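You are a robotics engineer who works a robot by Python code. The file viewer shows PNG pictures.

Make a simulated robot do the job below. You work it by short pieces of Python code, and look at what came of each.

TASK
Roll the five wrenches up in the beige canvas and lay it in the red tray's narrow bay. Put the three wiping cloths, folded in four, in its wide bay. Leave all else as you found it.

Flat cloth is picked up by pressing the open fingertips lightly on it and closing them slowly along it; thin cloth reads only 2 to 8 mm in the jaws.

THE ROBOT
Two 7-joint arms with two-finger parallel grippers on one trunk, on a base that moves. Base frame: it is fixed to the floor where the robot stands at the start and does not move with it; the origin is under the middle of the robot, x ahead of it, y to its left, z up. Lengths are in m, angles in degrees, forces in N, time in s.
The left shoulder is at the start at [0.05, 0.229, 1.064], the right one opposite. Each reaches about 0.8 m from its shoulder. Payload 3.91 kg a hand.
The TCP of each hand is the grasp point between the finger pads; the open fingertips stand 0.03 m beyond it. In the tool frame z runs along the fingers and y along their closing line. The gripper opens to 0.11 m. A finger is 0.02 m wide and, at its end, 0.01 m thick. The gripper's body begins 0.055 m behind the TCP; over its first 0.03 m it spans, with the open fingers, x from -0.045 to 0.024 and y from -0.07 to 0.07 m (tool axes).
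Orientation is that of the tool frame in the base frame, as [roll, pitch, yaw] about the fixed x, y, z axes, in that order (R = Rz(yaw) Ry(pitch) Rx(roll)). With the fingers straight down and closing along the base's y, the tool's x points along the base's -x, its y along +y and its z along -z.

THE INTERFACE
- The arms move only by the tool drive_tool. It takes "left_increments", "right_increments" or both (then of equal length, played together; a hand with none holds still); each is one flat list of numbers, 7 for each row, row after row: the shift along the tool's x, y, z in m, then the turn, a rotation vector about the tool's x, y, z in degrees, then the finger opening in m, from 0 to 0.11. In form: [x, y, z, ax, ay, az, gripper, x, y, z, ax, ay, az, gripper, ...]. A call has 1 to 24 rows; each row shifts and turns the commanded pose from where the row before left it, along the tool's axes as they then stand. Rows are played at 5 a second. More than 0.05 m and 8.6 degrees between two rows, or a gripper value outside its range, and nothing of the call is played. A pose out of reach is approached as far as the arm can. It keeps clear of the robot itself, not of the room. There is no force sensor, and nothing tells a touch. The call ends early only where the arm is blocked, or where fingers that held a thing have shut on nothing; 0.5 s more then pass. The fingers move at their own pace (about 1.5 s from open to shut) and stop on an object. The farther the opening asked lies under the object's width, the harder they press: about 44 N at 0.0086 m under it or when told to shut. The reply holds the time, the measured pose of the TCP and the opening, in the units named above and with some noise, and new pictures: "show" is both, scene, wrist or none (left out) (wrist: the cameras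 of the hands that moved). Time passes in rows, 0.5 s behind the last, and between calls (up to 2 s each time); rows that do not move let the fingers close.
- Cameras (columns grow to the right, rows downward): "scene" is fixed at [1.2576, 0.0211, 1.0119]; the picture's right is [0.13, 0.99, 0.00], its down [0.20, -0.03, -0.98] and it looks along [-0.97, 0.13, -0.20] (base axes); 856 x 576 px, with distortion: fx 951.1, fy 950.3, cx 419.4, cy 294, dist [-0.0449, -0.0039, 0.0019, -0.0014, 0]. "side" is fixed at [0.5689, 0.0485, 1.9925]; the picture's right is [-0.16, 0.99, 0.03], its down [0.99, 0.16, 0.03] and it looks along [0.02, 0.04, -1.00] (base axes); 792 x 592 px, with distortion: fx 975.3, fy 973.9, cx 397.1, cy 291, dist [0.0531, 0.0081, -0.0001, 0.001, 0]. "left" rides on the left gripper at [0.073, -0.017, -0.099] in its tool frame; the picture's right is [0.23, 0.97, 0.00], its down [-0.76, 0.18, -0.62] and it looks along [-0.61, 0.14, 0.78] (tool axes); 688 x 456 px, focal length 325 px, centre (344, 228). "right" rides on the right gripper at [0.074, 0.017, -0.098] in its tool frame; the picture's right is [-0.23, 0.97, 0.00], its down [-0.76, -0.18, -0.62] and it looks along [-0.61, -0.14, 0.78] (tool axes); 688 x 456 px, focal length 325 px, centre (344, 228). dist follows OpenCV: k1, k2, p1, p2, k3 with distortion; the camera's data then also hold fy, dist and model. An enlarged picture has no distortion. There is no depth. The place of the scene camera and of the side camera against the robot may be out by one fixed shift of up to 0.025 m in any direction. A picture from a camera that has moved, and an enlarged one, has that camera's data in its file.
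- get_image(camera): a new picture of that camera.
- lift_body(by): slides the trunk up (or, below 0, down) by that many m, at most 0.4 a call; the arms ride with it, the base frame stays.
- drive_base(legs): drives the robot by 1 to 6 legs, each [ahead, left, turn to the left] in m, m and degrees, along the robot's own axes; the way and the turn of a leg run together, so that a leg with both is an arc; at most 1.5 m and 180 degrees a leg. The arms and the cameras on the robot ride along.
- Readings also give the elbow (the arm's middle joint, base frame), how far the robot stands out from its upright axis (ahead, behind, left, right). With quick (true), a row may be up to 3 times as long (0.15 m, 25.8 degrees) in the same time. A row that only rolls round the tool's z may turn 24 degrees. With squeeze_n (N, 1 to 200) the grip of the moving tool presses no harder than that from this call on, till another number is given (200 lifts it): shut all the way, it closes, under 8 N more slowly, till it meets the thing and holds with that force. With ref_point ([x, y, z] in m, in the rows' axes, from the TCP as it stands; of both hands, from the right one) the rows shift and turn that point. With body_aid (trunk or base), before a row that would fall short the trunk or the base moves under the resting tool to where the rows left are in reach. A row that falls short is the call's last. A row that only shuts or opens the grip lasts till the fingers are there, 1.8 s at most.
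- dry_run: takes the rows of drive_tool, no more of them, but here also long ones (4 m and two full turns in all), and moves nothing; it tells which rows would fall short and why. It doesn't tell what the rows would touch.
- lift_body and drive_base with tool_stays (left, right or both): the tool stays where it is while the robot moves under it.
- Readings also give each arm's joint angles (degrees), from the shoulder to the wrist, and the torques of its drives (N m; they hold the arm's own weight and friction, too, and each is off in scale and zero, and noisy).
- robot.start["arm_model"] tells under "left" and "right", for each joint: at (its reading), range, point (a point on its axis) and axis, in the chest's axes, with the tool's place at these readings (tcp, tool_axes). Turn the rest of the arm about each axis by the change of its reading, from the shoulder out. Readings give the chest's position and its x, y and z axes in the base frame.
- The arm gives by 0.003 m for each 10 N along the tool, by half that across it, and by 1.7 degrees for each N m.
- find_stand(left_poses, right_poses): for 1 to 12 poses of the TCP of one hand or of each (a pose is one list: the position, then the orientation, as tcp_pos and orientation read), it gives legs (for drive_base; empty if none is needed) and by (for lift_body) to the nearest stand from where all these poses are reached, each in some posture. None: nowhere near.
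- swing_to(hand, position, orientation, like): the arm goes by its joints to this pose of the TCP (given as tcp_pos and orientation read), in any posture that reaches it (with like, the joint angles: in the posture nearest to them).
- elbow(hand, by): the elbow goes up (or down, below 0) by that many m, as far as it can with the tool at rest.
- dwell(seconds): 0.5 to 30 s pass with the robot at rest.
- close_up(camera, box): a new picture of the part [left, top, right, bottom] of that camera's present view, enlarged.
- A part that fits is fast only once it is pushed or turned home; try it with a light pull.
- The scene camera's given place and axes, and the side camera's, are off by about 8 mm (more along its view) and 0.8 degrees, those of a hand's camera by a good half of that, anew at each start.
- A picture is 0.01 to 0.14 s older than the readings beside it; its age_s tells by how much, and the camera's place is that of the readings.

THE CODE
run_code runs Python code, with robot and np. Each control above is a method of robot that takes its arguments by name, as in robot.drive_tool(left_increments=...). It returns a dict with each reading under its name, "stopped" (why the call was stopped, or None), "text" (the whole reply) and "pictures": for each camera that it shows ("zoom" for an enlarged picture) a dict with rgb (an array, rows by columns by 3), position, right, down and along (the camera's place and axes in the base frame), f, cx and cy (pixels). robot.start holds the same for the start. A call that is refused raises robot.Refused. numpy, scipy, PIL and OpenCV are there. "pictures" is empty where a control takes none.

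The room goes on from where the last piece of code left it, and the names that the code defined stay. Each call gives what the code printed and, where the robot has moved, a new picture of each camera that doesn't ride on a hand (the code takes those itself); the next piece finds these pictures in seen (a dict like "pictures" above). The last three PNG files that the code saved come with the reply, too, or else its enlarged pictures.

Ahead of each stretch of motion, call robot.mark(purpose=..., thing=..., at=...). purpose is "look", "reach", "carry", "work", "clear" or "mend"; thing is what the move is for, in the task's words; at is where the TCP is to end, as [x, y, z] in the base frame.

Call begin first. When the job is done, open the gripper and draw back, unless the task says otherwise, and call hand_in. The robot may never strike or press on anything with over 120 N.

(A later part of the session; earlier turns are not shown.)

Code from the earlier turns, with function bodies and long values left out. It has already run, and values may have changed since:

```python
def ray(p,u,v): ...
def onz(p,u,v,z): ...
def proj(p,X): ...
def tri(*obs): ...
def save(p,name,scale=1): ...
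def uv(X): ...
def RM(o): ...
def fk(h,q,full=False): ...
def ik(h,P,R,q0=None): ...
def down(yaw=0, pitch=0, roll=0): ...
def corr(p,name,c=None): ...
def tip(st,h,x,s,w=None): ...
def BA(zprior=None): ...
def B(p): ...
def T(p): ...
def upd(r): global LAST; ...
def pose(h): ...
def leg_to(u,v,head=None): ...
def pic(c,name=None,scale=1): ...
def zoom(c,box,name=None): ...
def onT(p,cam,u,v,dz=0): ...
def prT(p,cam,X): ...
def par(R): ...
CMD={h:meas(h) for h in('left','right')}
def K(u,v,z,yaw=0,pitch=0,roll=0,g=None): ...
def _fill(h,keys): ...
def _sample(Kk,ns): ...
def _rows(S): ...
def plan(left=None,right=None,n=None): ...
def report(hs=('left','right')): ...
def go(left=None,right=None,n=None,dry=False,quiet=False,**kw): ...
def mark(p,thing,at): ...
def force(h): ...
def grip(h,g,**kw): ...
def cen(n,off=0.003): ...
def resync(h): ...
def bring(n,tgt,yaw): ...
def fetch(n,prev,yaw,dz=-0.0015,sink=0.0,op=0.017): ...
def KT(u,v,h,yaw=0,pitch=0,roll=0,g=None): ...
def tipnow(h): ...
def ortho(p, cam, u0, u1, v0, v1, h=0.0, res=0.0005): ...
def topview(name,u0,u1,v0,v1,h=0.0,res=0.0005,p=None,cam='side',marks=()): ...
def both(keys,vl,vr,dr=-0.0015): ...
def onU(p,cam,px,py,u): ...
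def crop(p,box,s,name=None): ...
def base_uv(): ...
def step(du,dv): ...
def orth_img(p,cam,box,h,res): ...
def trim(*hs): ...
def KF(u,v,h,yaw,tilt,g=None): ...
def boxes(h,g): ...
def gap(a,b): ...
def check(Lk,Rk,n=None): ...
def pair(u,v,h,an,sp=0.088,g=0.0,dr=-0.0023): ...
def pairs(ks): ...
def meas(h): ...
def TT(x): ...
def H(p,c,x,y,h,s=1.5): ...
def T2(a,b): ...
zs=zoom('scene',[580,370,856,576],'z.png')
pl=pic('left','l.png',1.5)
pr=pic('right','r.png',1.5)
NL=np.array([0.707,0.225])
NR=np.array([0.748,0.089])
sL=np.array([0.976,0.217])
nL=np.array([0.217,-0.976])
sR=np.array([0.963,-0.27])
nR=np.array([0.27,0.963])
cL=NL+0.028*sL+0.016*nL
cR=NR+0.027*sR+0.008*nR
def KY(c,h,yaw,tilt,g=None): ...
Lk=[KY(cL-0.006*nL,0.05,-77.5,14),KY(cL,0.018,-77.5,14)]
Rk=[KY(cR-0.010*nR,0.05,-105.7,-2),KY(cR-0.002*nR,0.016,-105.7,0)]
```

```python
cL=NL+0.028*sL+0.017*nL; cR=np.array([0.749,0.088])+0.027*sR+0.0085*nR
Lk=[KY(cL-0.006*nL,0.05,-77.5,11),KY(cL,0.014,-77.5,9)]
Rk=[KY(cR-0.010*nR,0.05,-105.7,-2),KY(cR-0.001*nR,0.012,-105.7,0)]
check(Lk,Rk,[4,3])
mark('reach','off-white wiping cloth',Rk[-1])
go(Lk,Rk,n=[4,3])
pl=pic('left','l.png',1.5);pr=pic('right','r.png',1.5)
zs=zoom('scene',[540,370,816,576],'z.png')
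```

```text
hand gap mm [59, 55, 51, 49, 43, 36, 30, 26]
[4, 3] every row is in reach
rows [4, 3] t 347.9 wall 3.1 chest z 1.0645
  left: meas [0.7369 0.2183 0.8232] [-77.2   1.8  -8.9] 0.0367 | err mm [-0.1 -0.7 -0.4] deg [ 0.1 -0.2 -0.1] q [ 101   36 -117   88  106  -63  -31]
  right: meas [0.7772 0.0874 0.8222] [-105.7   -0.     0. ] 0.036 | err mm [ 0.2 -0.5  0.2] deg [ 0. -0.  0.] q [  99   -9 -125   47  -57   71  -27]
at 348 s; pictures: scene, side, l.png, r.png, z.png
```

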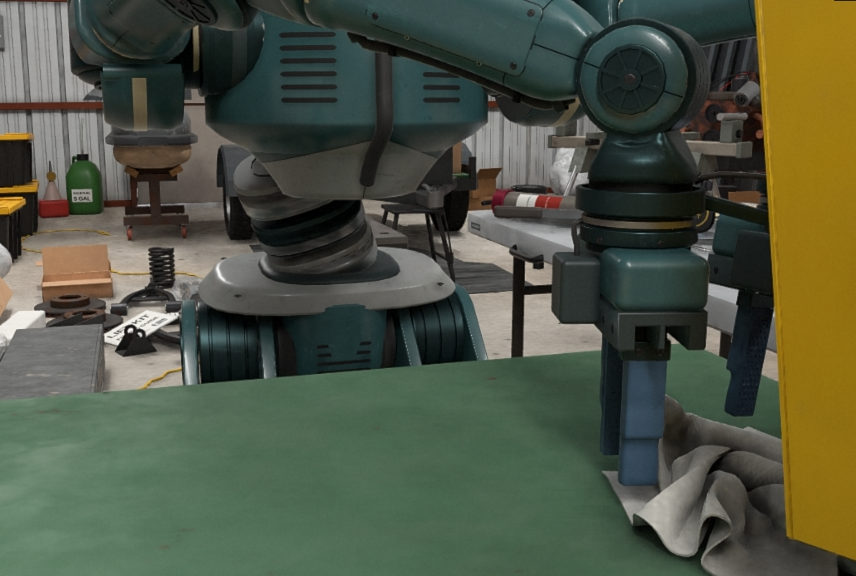

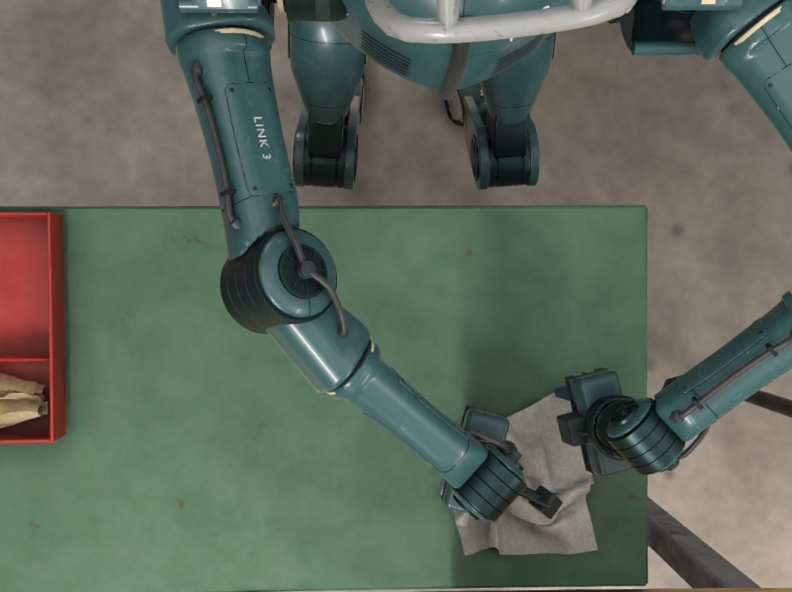

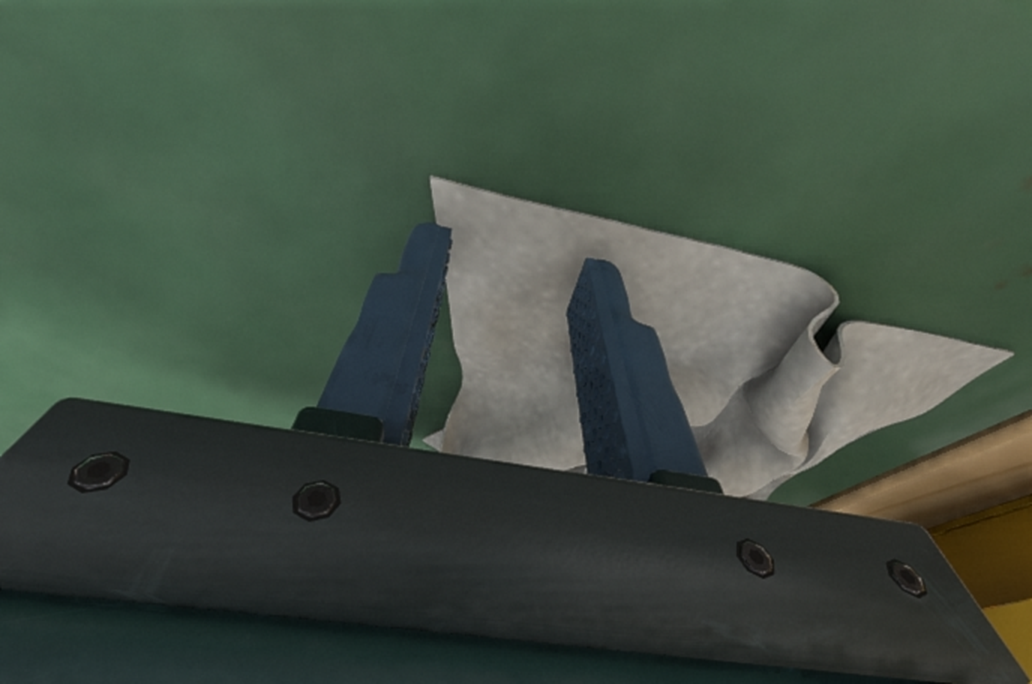

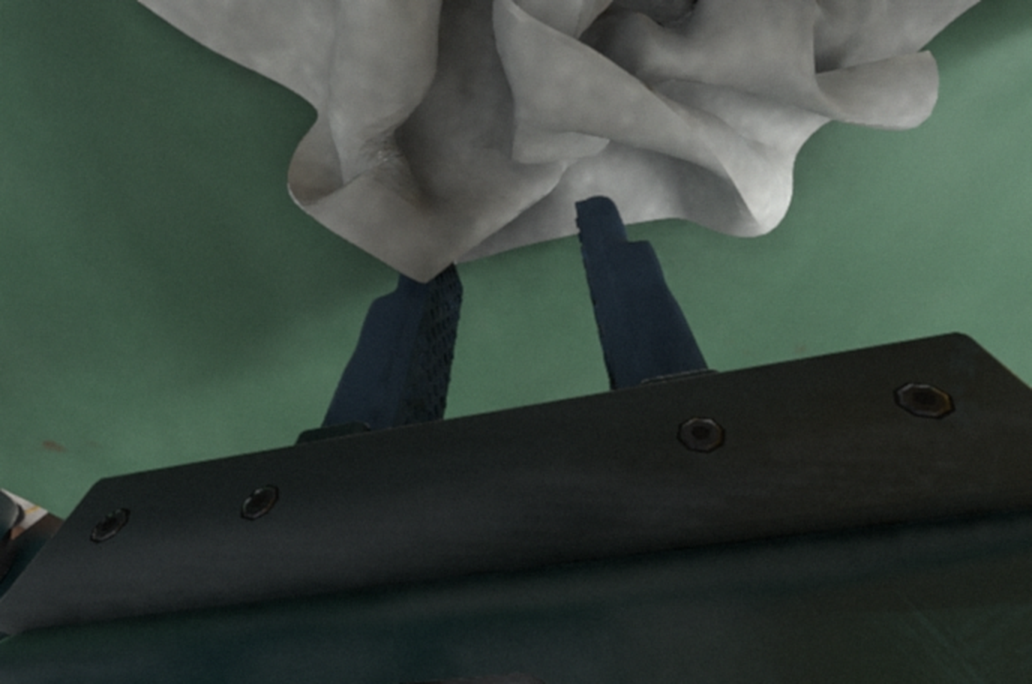

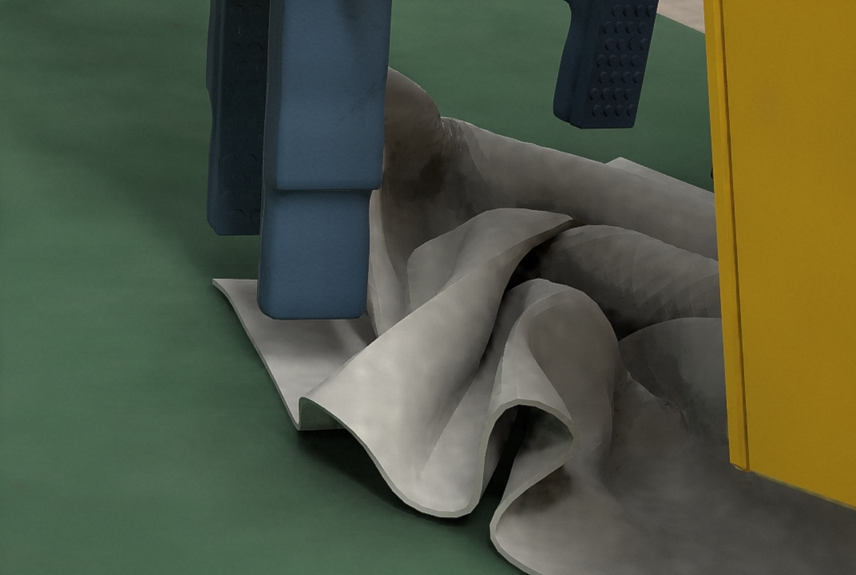

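```python
hL=0.01*np.sin(np.radians(9))-0.0008; hR=-0.0035
go([KY(cL,hL,-77.5,9)],[KY(cR,hR,-105.7,0)],n=[3])
zl=zoom('left',[240,100,460,250],'zl.png'); zs=zoom('scene',[570,420,720,540],'z.png')
eL=(meas('left')-CMD['left'])[2]; eR=(meas('right')-CMD['right'])[2]; print(eL,eR)
if min(eL,eR)>0.001:
    go([KY(cL+0.008*sL,hL,-77.5,9,0.0)],[KY(cR+0.008*sR,hR,-105.7,0,0.0)],n=[8])
    pl=pic('left','l.png',1.5);pr=pic('right','r.png',1.5); zs=zoom('scene',[570,420,720,540],'z.png')
```

```text
rows [3] t 349.1 wall 3.4 chest z 1.0646
  left: meas [0.7373 0.2184 0.812 ] [-77.3   2.1  -9. ] 0.0336 | err mm [ 0.3 -0.7  1.6] deg [ 0.1  0.1 -0.2] q [ 100   35 -117   88  105  -62  -31]
  right: meas [0.7778 0.0884 0.8088] [-105.6    0.1    0.1] 0.036 | err mm [ 0.5 -0.5  2.3] deg [0.1 0.1 0.1] q [  97   -9 -126   46  -58   70  -27]
0.0016050051317434422 0.0022999999999997467
rows [8] t 352.5 wall 11.2 chest z 1.0645
  left: meas [0.7441 0.22   0.8121] [-77.1   2.3  -8.8] 0.0024 | err mm [-0.7 -0.8  1.7] deg [ 0.3  0.4 -0. ] q [ 100   35 -116   86  105  -62  -32]
  right: meas [0.785  0.0863 0.8085] [-105.7    0.2    0.2] 0.0024 | err mm [ 0.  -0.4  2. ] deg [0.  0.2 0.2] q [  96  -10 -126   43  -58   71  -29]
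at 353 s; pictures: scene, side, l.png, r.png, z.png
```

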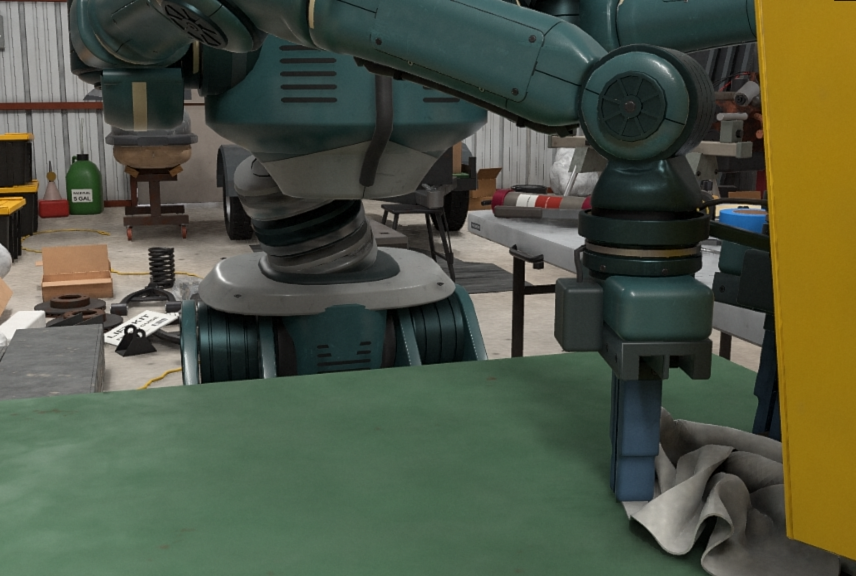

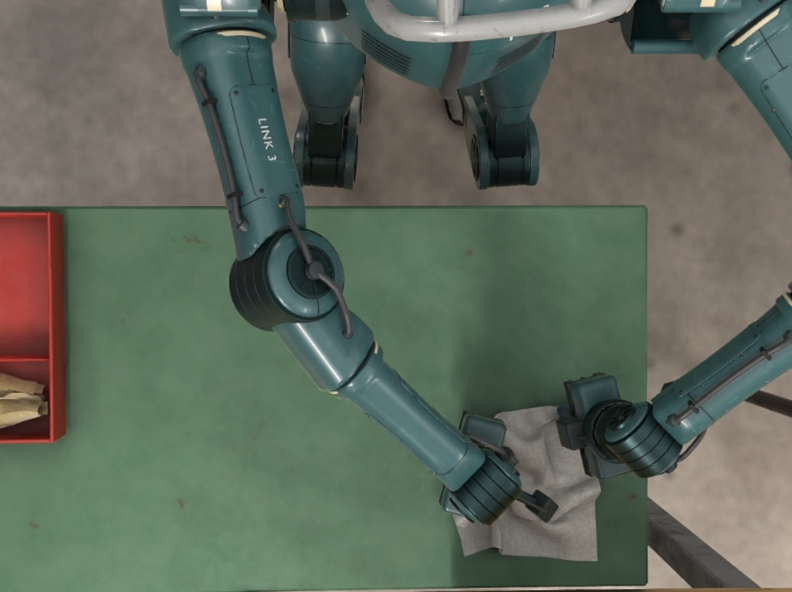

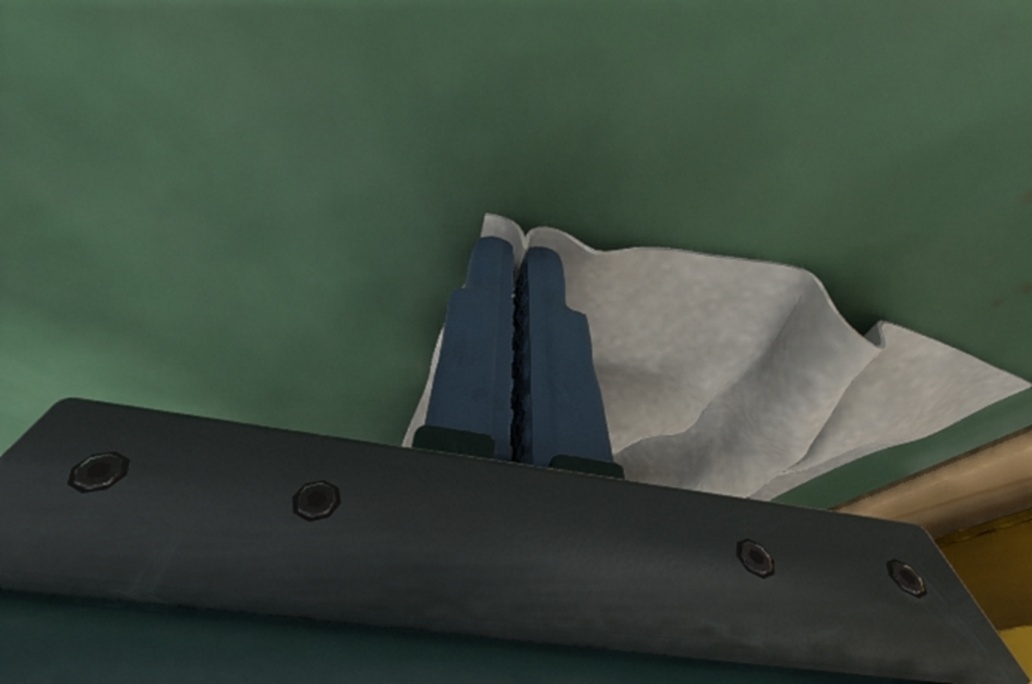

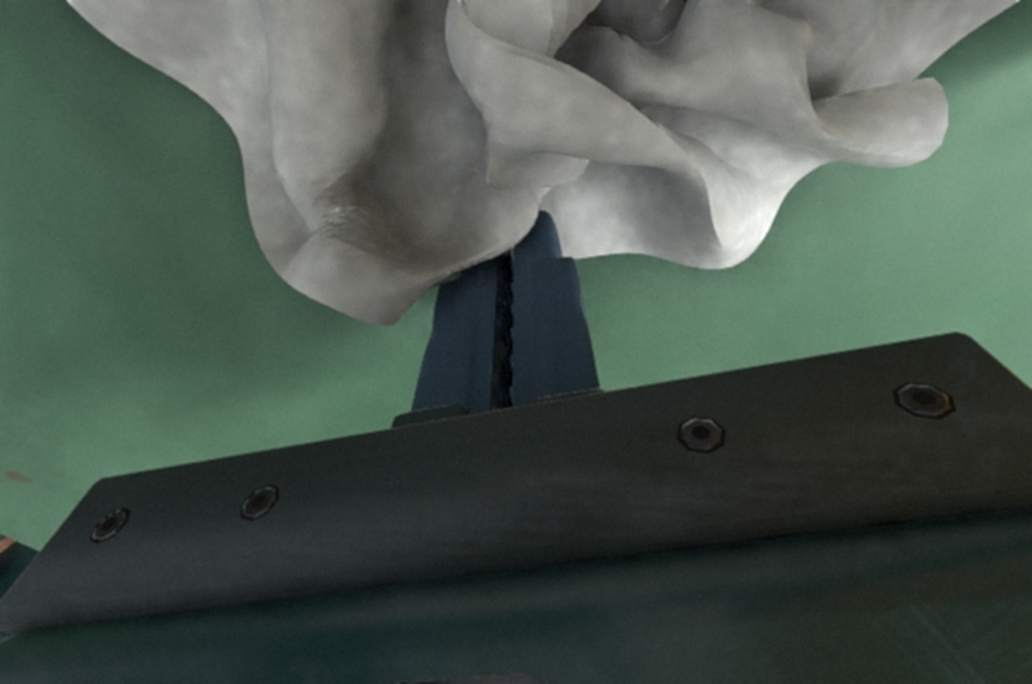

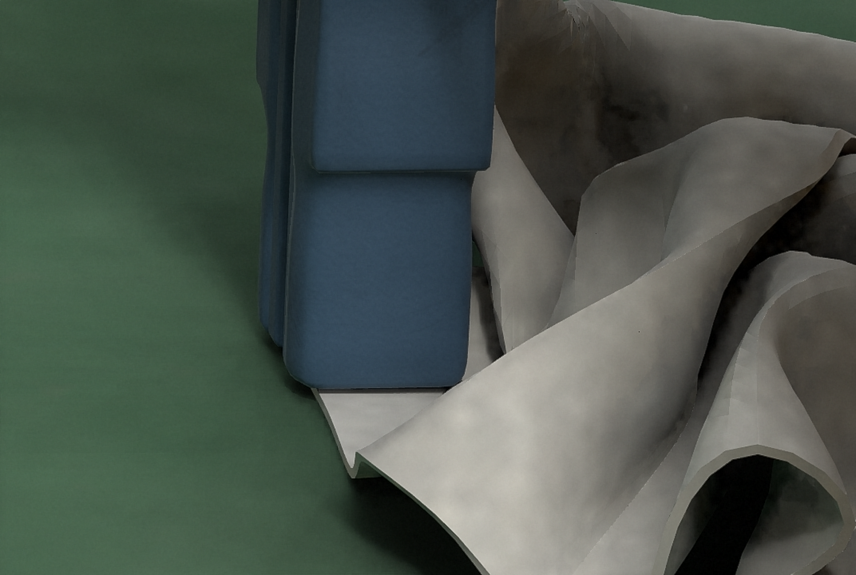

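```python
Lk=[KT(0.738,0.214,0.07,-82,3,-7),KT(0.68,0.206,0.20,-88,6,-3),KT(0.53,0.202,0.24,-90,4,0)]
Rk=[KT(0.768,0.05,0.07,-100,3,2),KT(0.688,-0.006,0.20,-92,6,2),KT(0.53,-0.021,0.24,-90,4,2)]
check(Lk,Rk,[4,6,7])
mark('carry','off-white wiping cloth',Lk[-1])
go(Lk,Rk,n=[4,6,7])
pl=pic('left','l.png',1.5);pr=pic('right','r.png',1.5)
```

```text
hand gap mm [28, 29, 32, 39, 43, 46, 51, 57, 63, 68, 72, 73, 74, 75, 76, 76, 76, 77]
[4, 6, 7] every row is in reach
rows [4, 6, 7] t 356.4 wall 17.7 chest z 1.0644
  left: meas [0.5279 0.2015 1.0498] [-89.9   4.1   0.1] 0.0024 | err mm [-0.1 -0.5 -0.1] deg [0.1 0.1 0.1] q [ 137   45 -103  126  125  -88  -13]
  right: meas [ 0.5286 -0.0232  1.0507] [-90.1   4.    2.1] 0.0024 | err mm [ 0.7 -1.1  0.8] deg [-0.1  0.   0.1] q [ 144   30 -110  121  -48   76  -12]
at 357 s; pictures: scene, side, l.png, r.png
```

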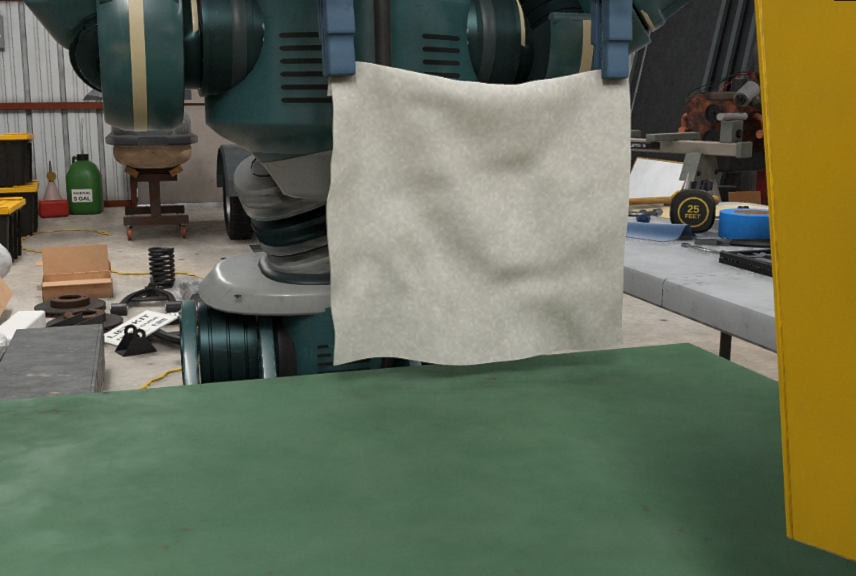

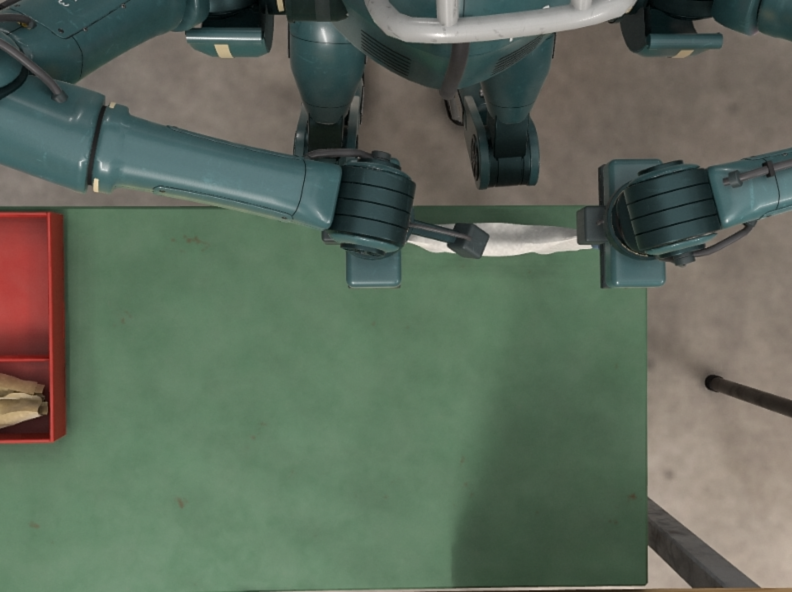

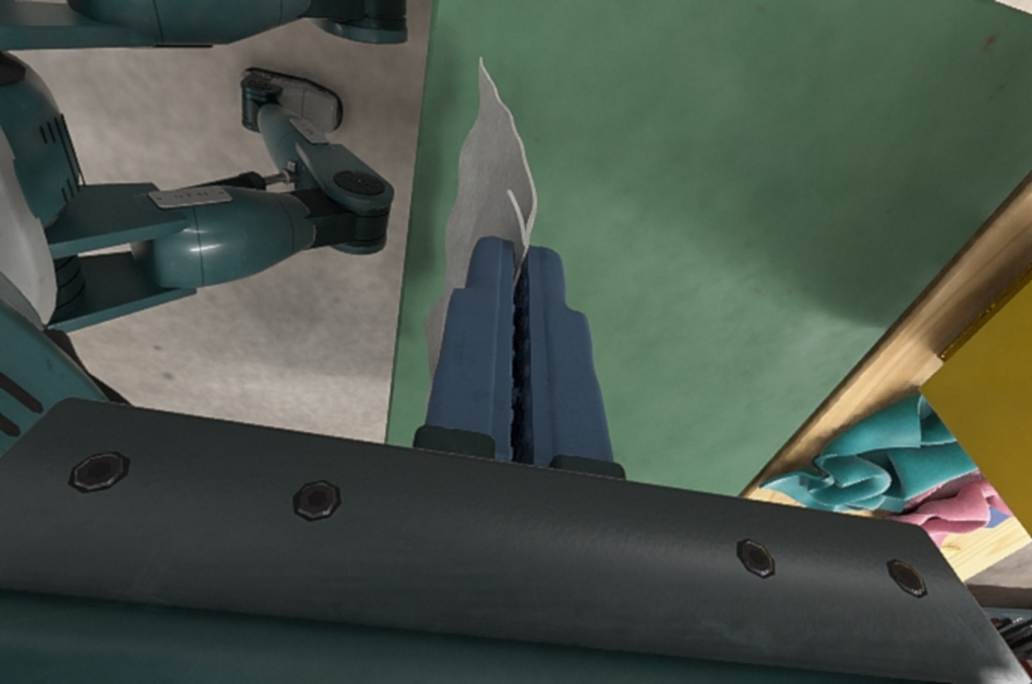

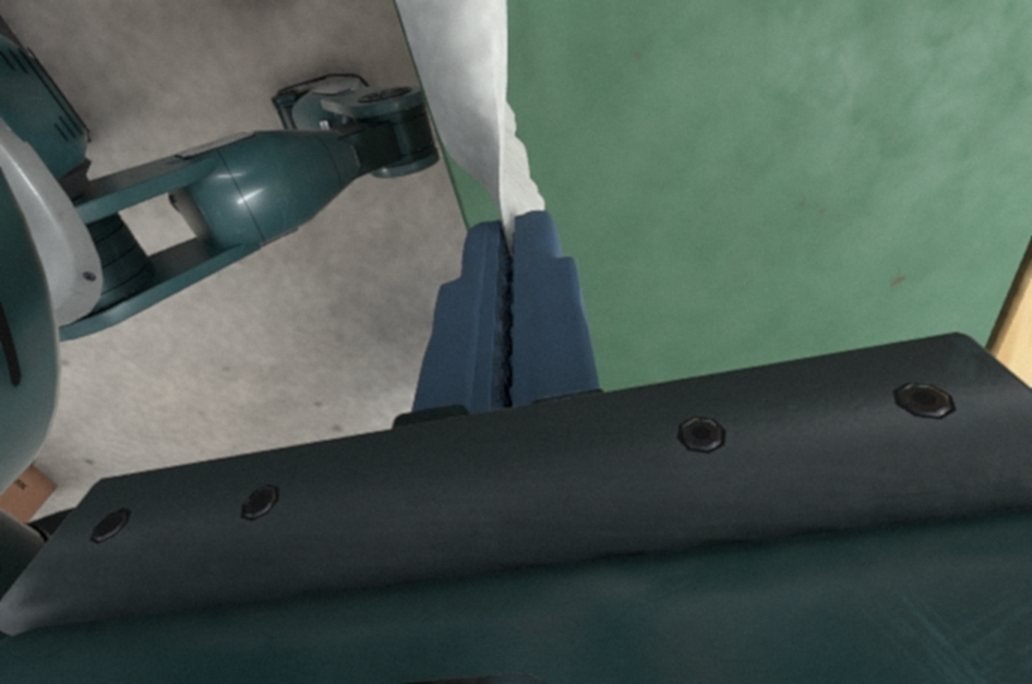

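```python
ps=pic('scene')
print(onU(ps,'scene',335,364,0.53),onU(ps,'scene',621,349,0.525),onU(ps,'scene',470,365,0.53))
print(TT(tri((corr(ps,'scene'),621,349),(corr(pl,'left'),481/1.5,58/1.5))[0]))
vl,vr=0.2035,-0.0225
Lk=[KT(0.588,vl,0.207,-90,2,0),KT(0.661,vl,0.148,-90,0,0),KT(0.735,vl,0.086,-90,0,0)]
Rk=[KT(0.588,vr,0.206,-90,2,2),KT(0.661,vr,0.147,-90,0,2),KT(0.735,vr,0.085,-90,0,2)]
check(Lk,Rk,[4,4,5])
mark('work','off-white wiping cloth',Lk[-1])
go(Lk,Rk,n=[4,4,5])
p=topview('t.png',0.50,0.82,-0.10,0.30,0.002,0.0004)
pl=pic('left','l.png',1.5);pr=pic('right','r.png',1.5)
```

```text
[ 0.53   -0.0301  0.02  ] [0.525  0.2251 0.0116] [0.53   0.0829 0.01  ]
[0.5223 0.2221 0.0118]
hand gap mm [77, 77, 78, 79, 80, 80, 80, 80, 80, 80, 80, 80, 80, 80]
[4, 4, 5] every row is in reach
rows [4, 4, 5] t 361.5 wall 15.2 chest z 1.0644
  left: meas [0.7358 0.203  0.8957] [-90.1   0.2   0.3] 0.0024 | err mm [ 0.8 -0.5 -0.3] deg [-0.1  0.2  0.3] q [ 109   29 -114   86  107  -77  -39]
  right: meas [ 0.735  -0.0243  0.8941] [-90.   -0.1   1.9] 0.0024 | err mm [-0.  -0.7 -0.9] deg [ 0.  -0.1 -0.1] q [ 113   17 -122   81  -62   70  -37]
at 362 s; pictures: scene, side, t.png, l.png, r.png
```

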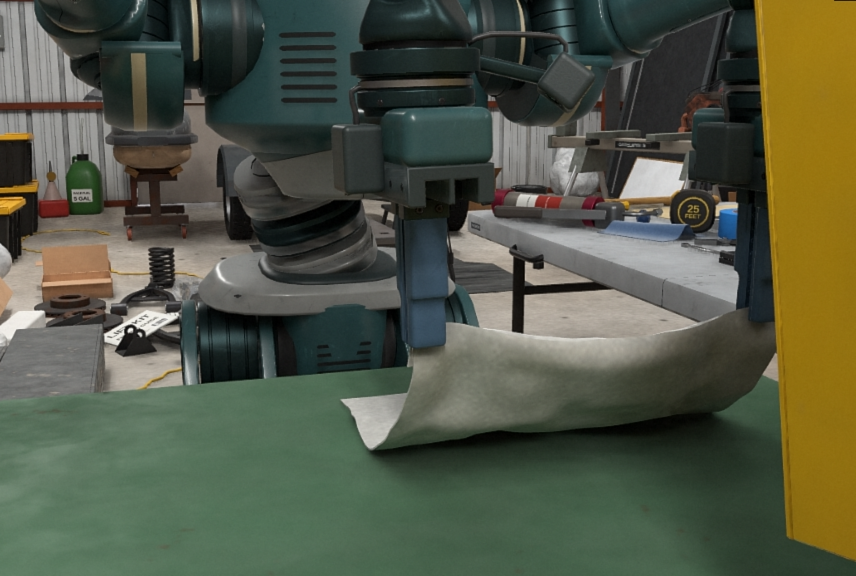

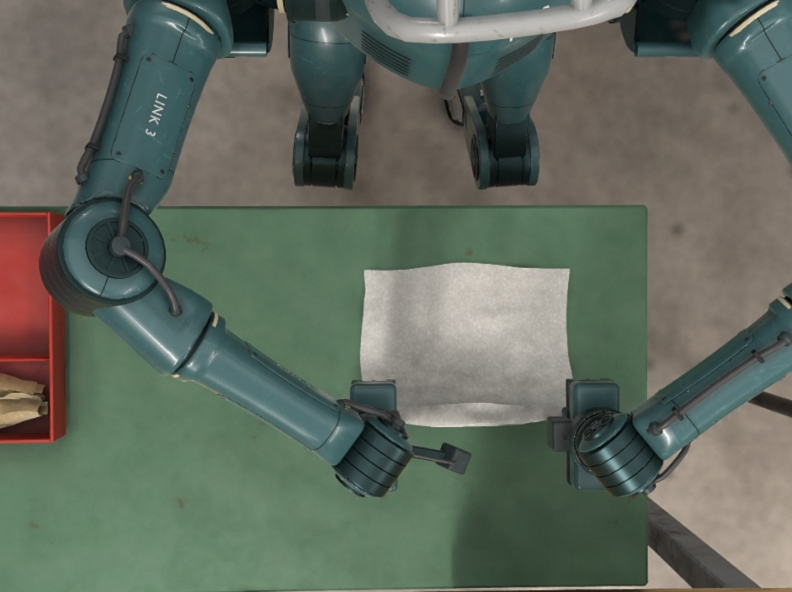

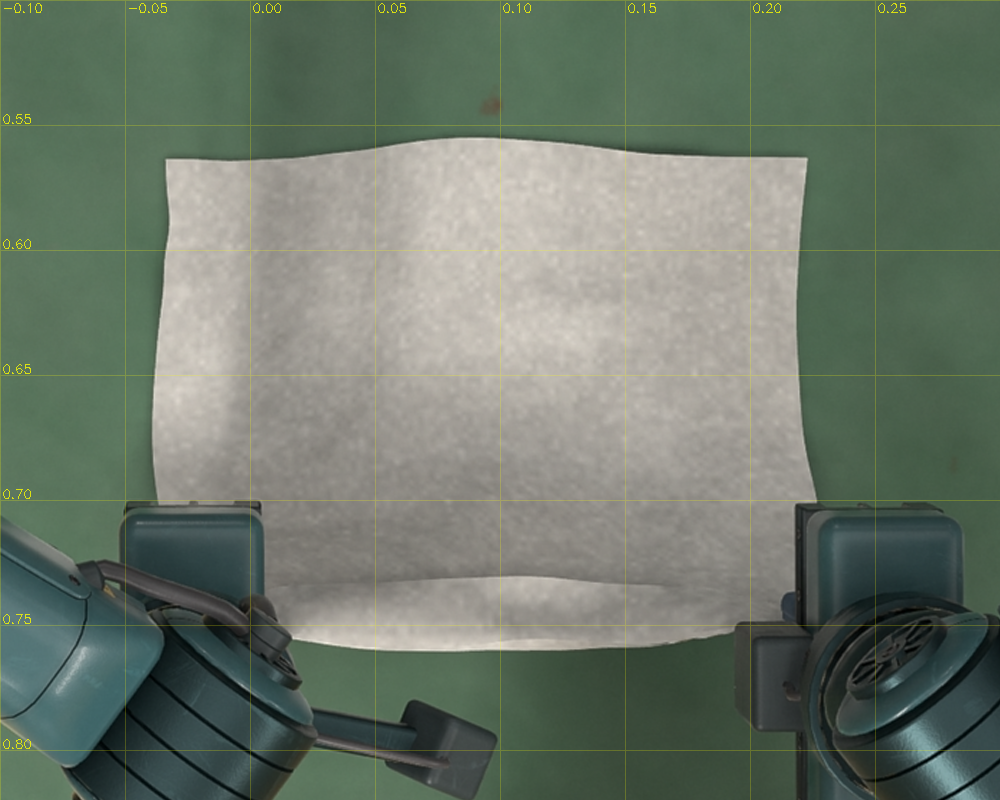

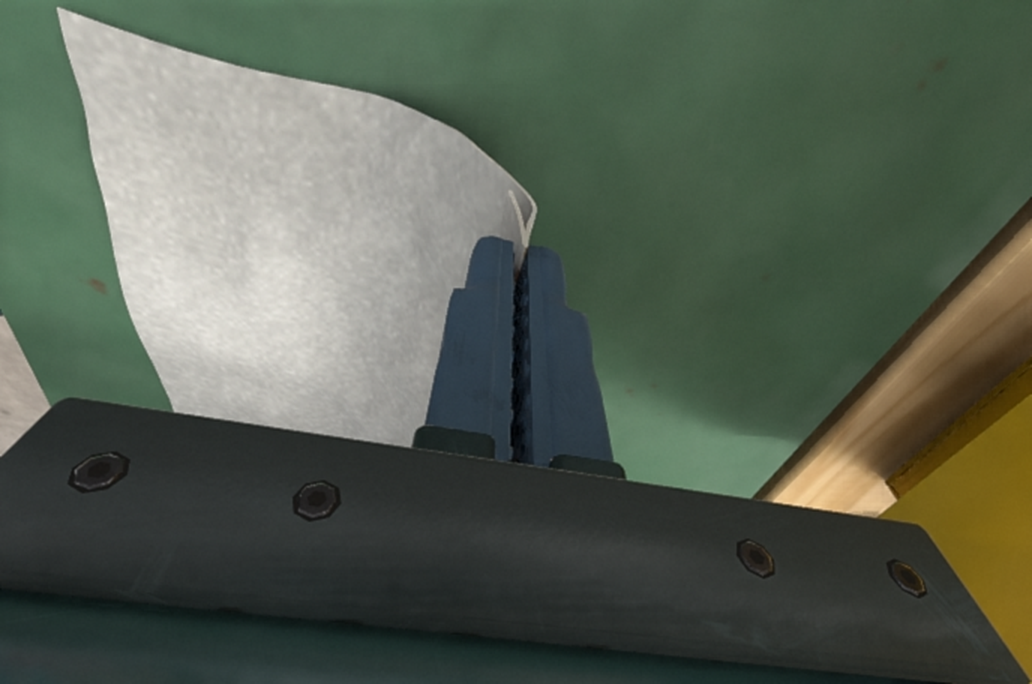

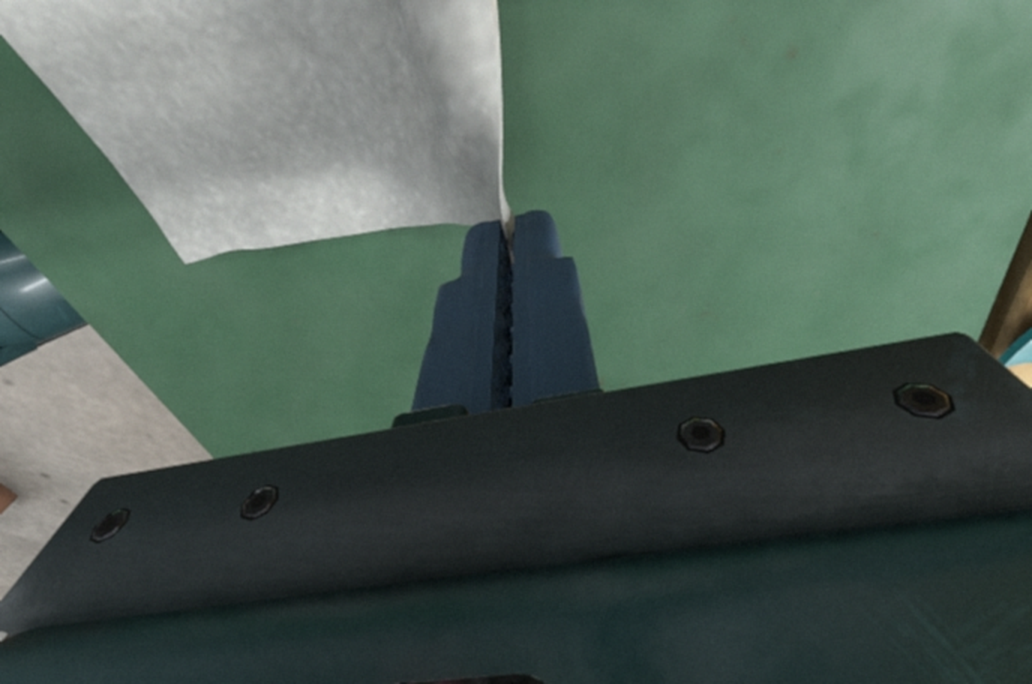

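```python
tR=np.array([0.601,-0.0255]); tL=np.array([0.600,0.2055]); m_=np.array([1.,0]); t_=np.array([0,1.])
Lk=[KT(*(tL+0.064*m_),0.058,-90,-12,0),KT(*(tL+0.018*m_),0.028,-90,-18,0),KT(*tL,0.008,-90,-7,0)]
Rk=[KT(*(tR+0.064*m_),0.057,-90,-12,1),KT(*(tR+0.018*m_),0.027,-90,-18,0),KT(*tR,0.006,-90,-7,0)]
check(Lk,Rk,[5,3,4])
mark('work','off-white wiping cloth',Lk[-1])
go(Lk,Rk,n=[5,3,4])
p=topview('t.png',0.50,0.78,-0.10,0.30,0.004,0.0004)
pl=pic('left','l.png',1.5);pr=pic('right','r.png',1.5)
```

```text
hand gap mm [80, 80, 81, 82, 82, 83, 82, 81, 80, 80, 80, 80, 80]
[5, 3, 4] every row is in reach
rows [5, 3, 4] t 364.4 wall 14.3 chest z 1.0642
  left: meas [0.6039 0.2049 0.8176] [-89.9  -7.3  -0.3] 0.0024 | err mm [ 0.3 -0.6 -0.2] deg [ 0.1 -0.3 -0.3] q [ 107   38 -121  113  102  -68  -22]
  right: meas [ 0.6046 -0.0261  0.8155] [-89.9  -7.2   0.2] 0.0024 | err mm [-0.  -0.6 -0.3] deg [ 0.1 -0.2  0.2] q [ 113   20 -129  107  -67   58  -19]
at 364 s; pictures: scene, side, t.png, l.png, r.png
```

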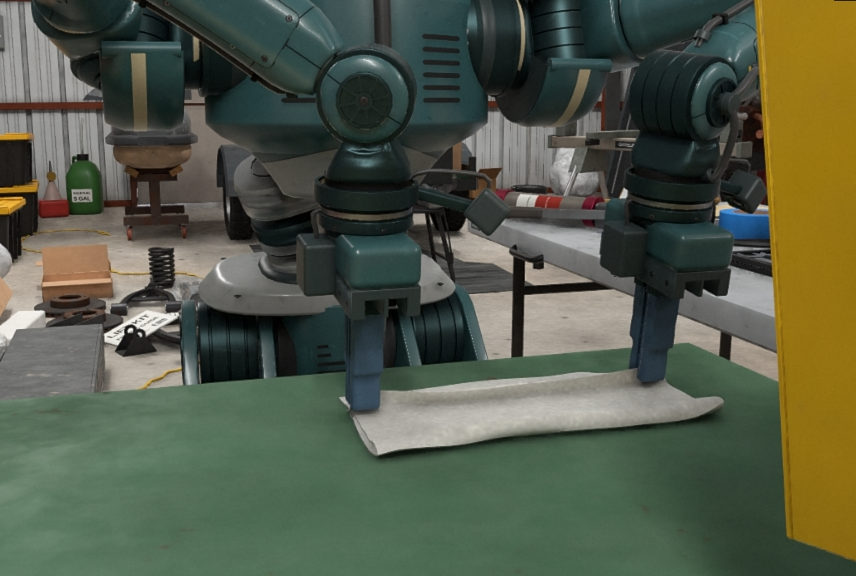

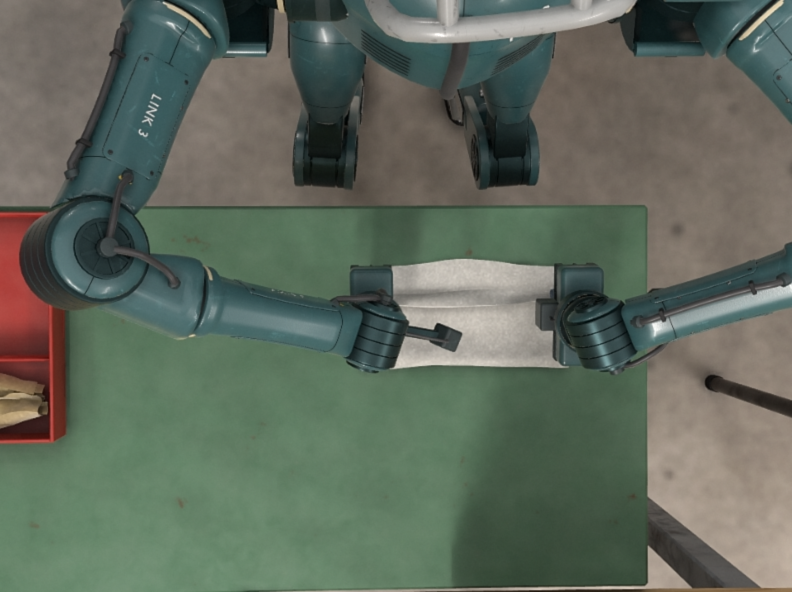

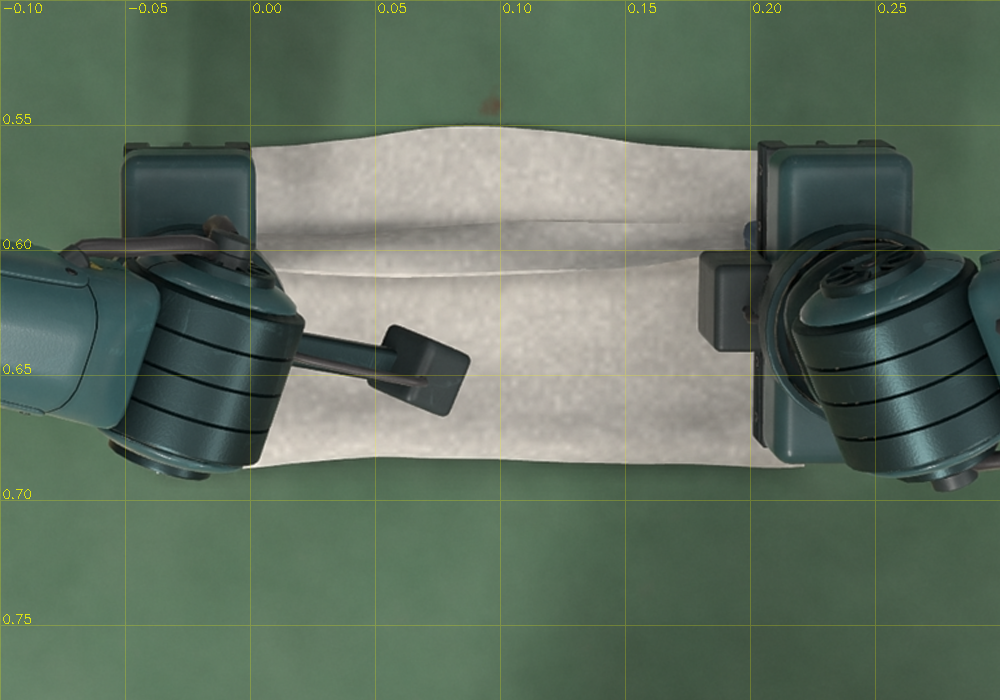

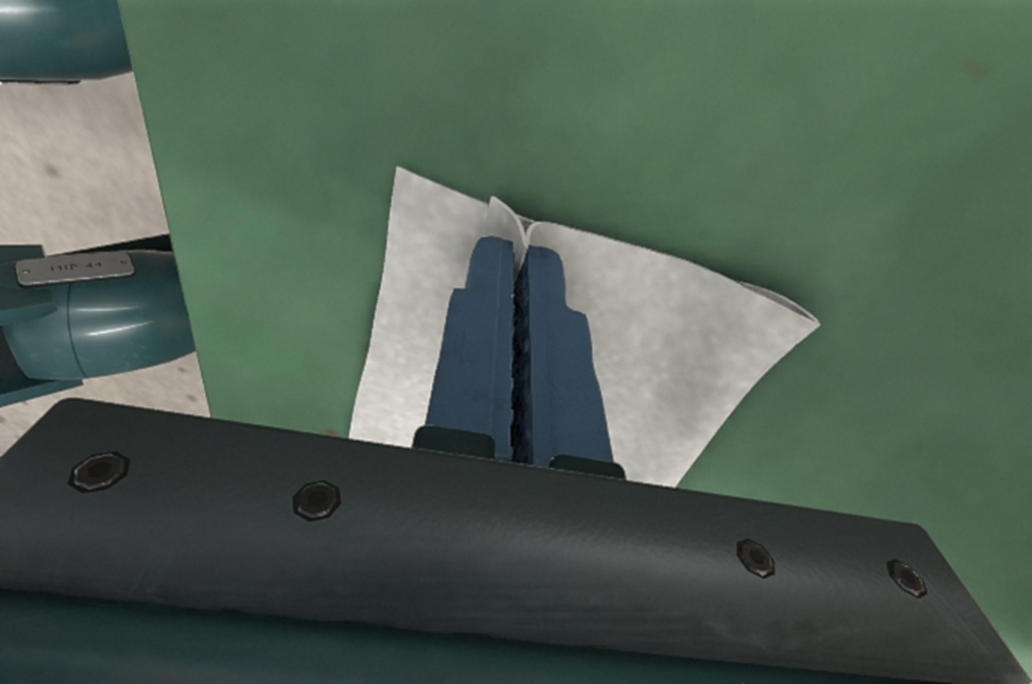

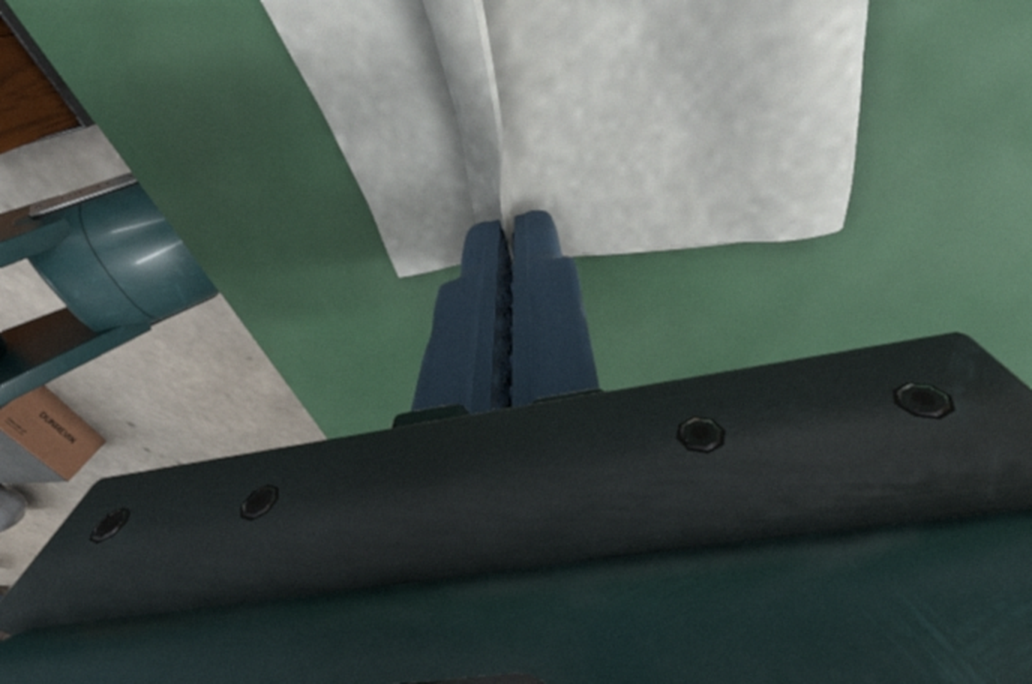

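```python
aL=tL-0.004*m_; aR=tR-0.004*m_
Lk=[KT(*aL,0.0018,-90,-2,0,0.0),KT(*(aL-0.020*m_),0.0016,-90,0,0,0.042),KT(*(aL-0.022*m_),0.02,-90,0,0,0.042),KT(0.665,0.215,0.095,-135,0,-3,0.04)]
Rk=[KT(*aR,-0.0002,-90,-2,0,0.0),KT(*(aR-0.020*m_),-0.0004,-90,0,0,0.042),KT(*(aR-0.022*m_),0.02,-90,0,0,0.042),KT(0.545,-0.03,0.095,-45,5,0,0.04)]
check(Lk,Rk,[2,6,2,7])
mark('clear','off-white wiping cloth',Lk[-1])
go(Lk,Rk,n=[2,6,2,7])
p=topview('t.png',0.50,0.78,-0.10,0.30,0.004,0.0004)
zs=zoom('scene',[320,320,760,500],'z.png')
pl=pic('left','l.png',1.5);pr=pic('right')
```

```text
hand gap mm [80, 80, 80, 80, 80, 80, 80, 80, 80, 80, 80, 79, 79, 90, 111, 139, 153, 159]
[2, 6, 2, 7] every row is in reach
rows [2, 6, 2, 7] t 368.3 wall 13.1 chest z 1.0652
  left: meas [0.6652 0.2158 0.9054] [-134.9    0.    -3. ] 0.0416 | err mm [ 0.2 -0.8  0.4] deg [0.1 0.  0. ] q [ 113   41 -114  105  106  -75  -76]
  right: meas [ 0.5425 -0.0307  0.9052] [-45.1   5.    0.1] 0.0416 | err mm [ 0.1 -0.7  0.3] deg [-0.1  0.   0.1] q [ 126   27 -118  129  -76   64  -43]
at 368 s; pictures: scene, side, t.png, z.png, l.png
```

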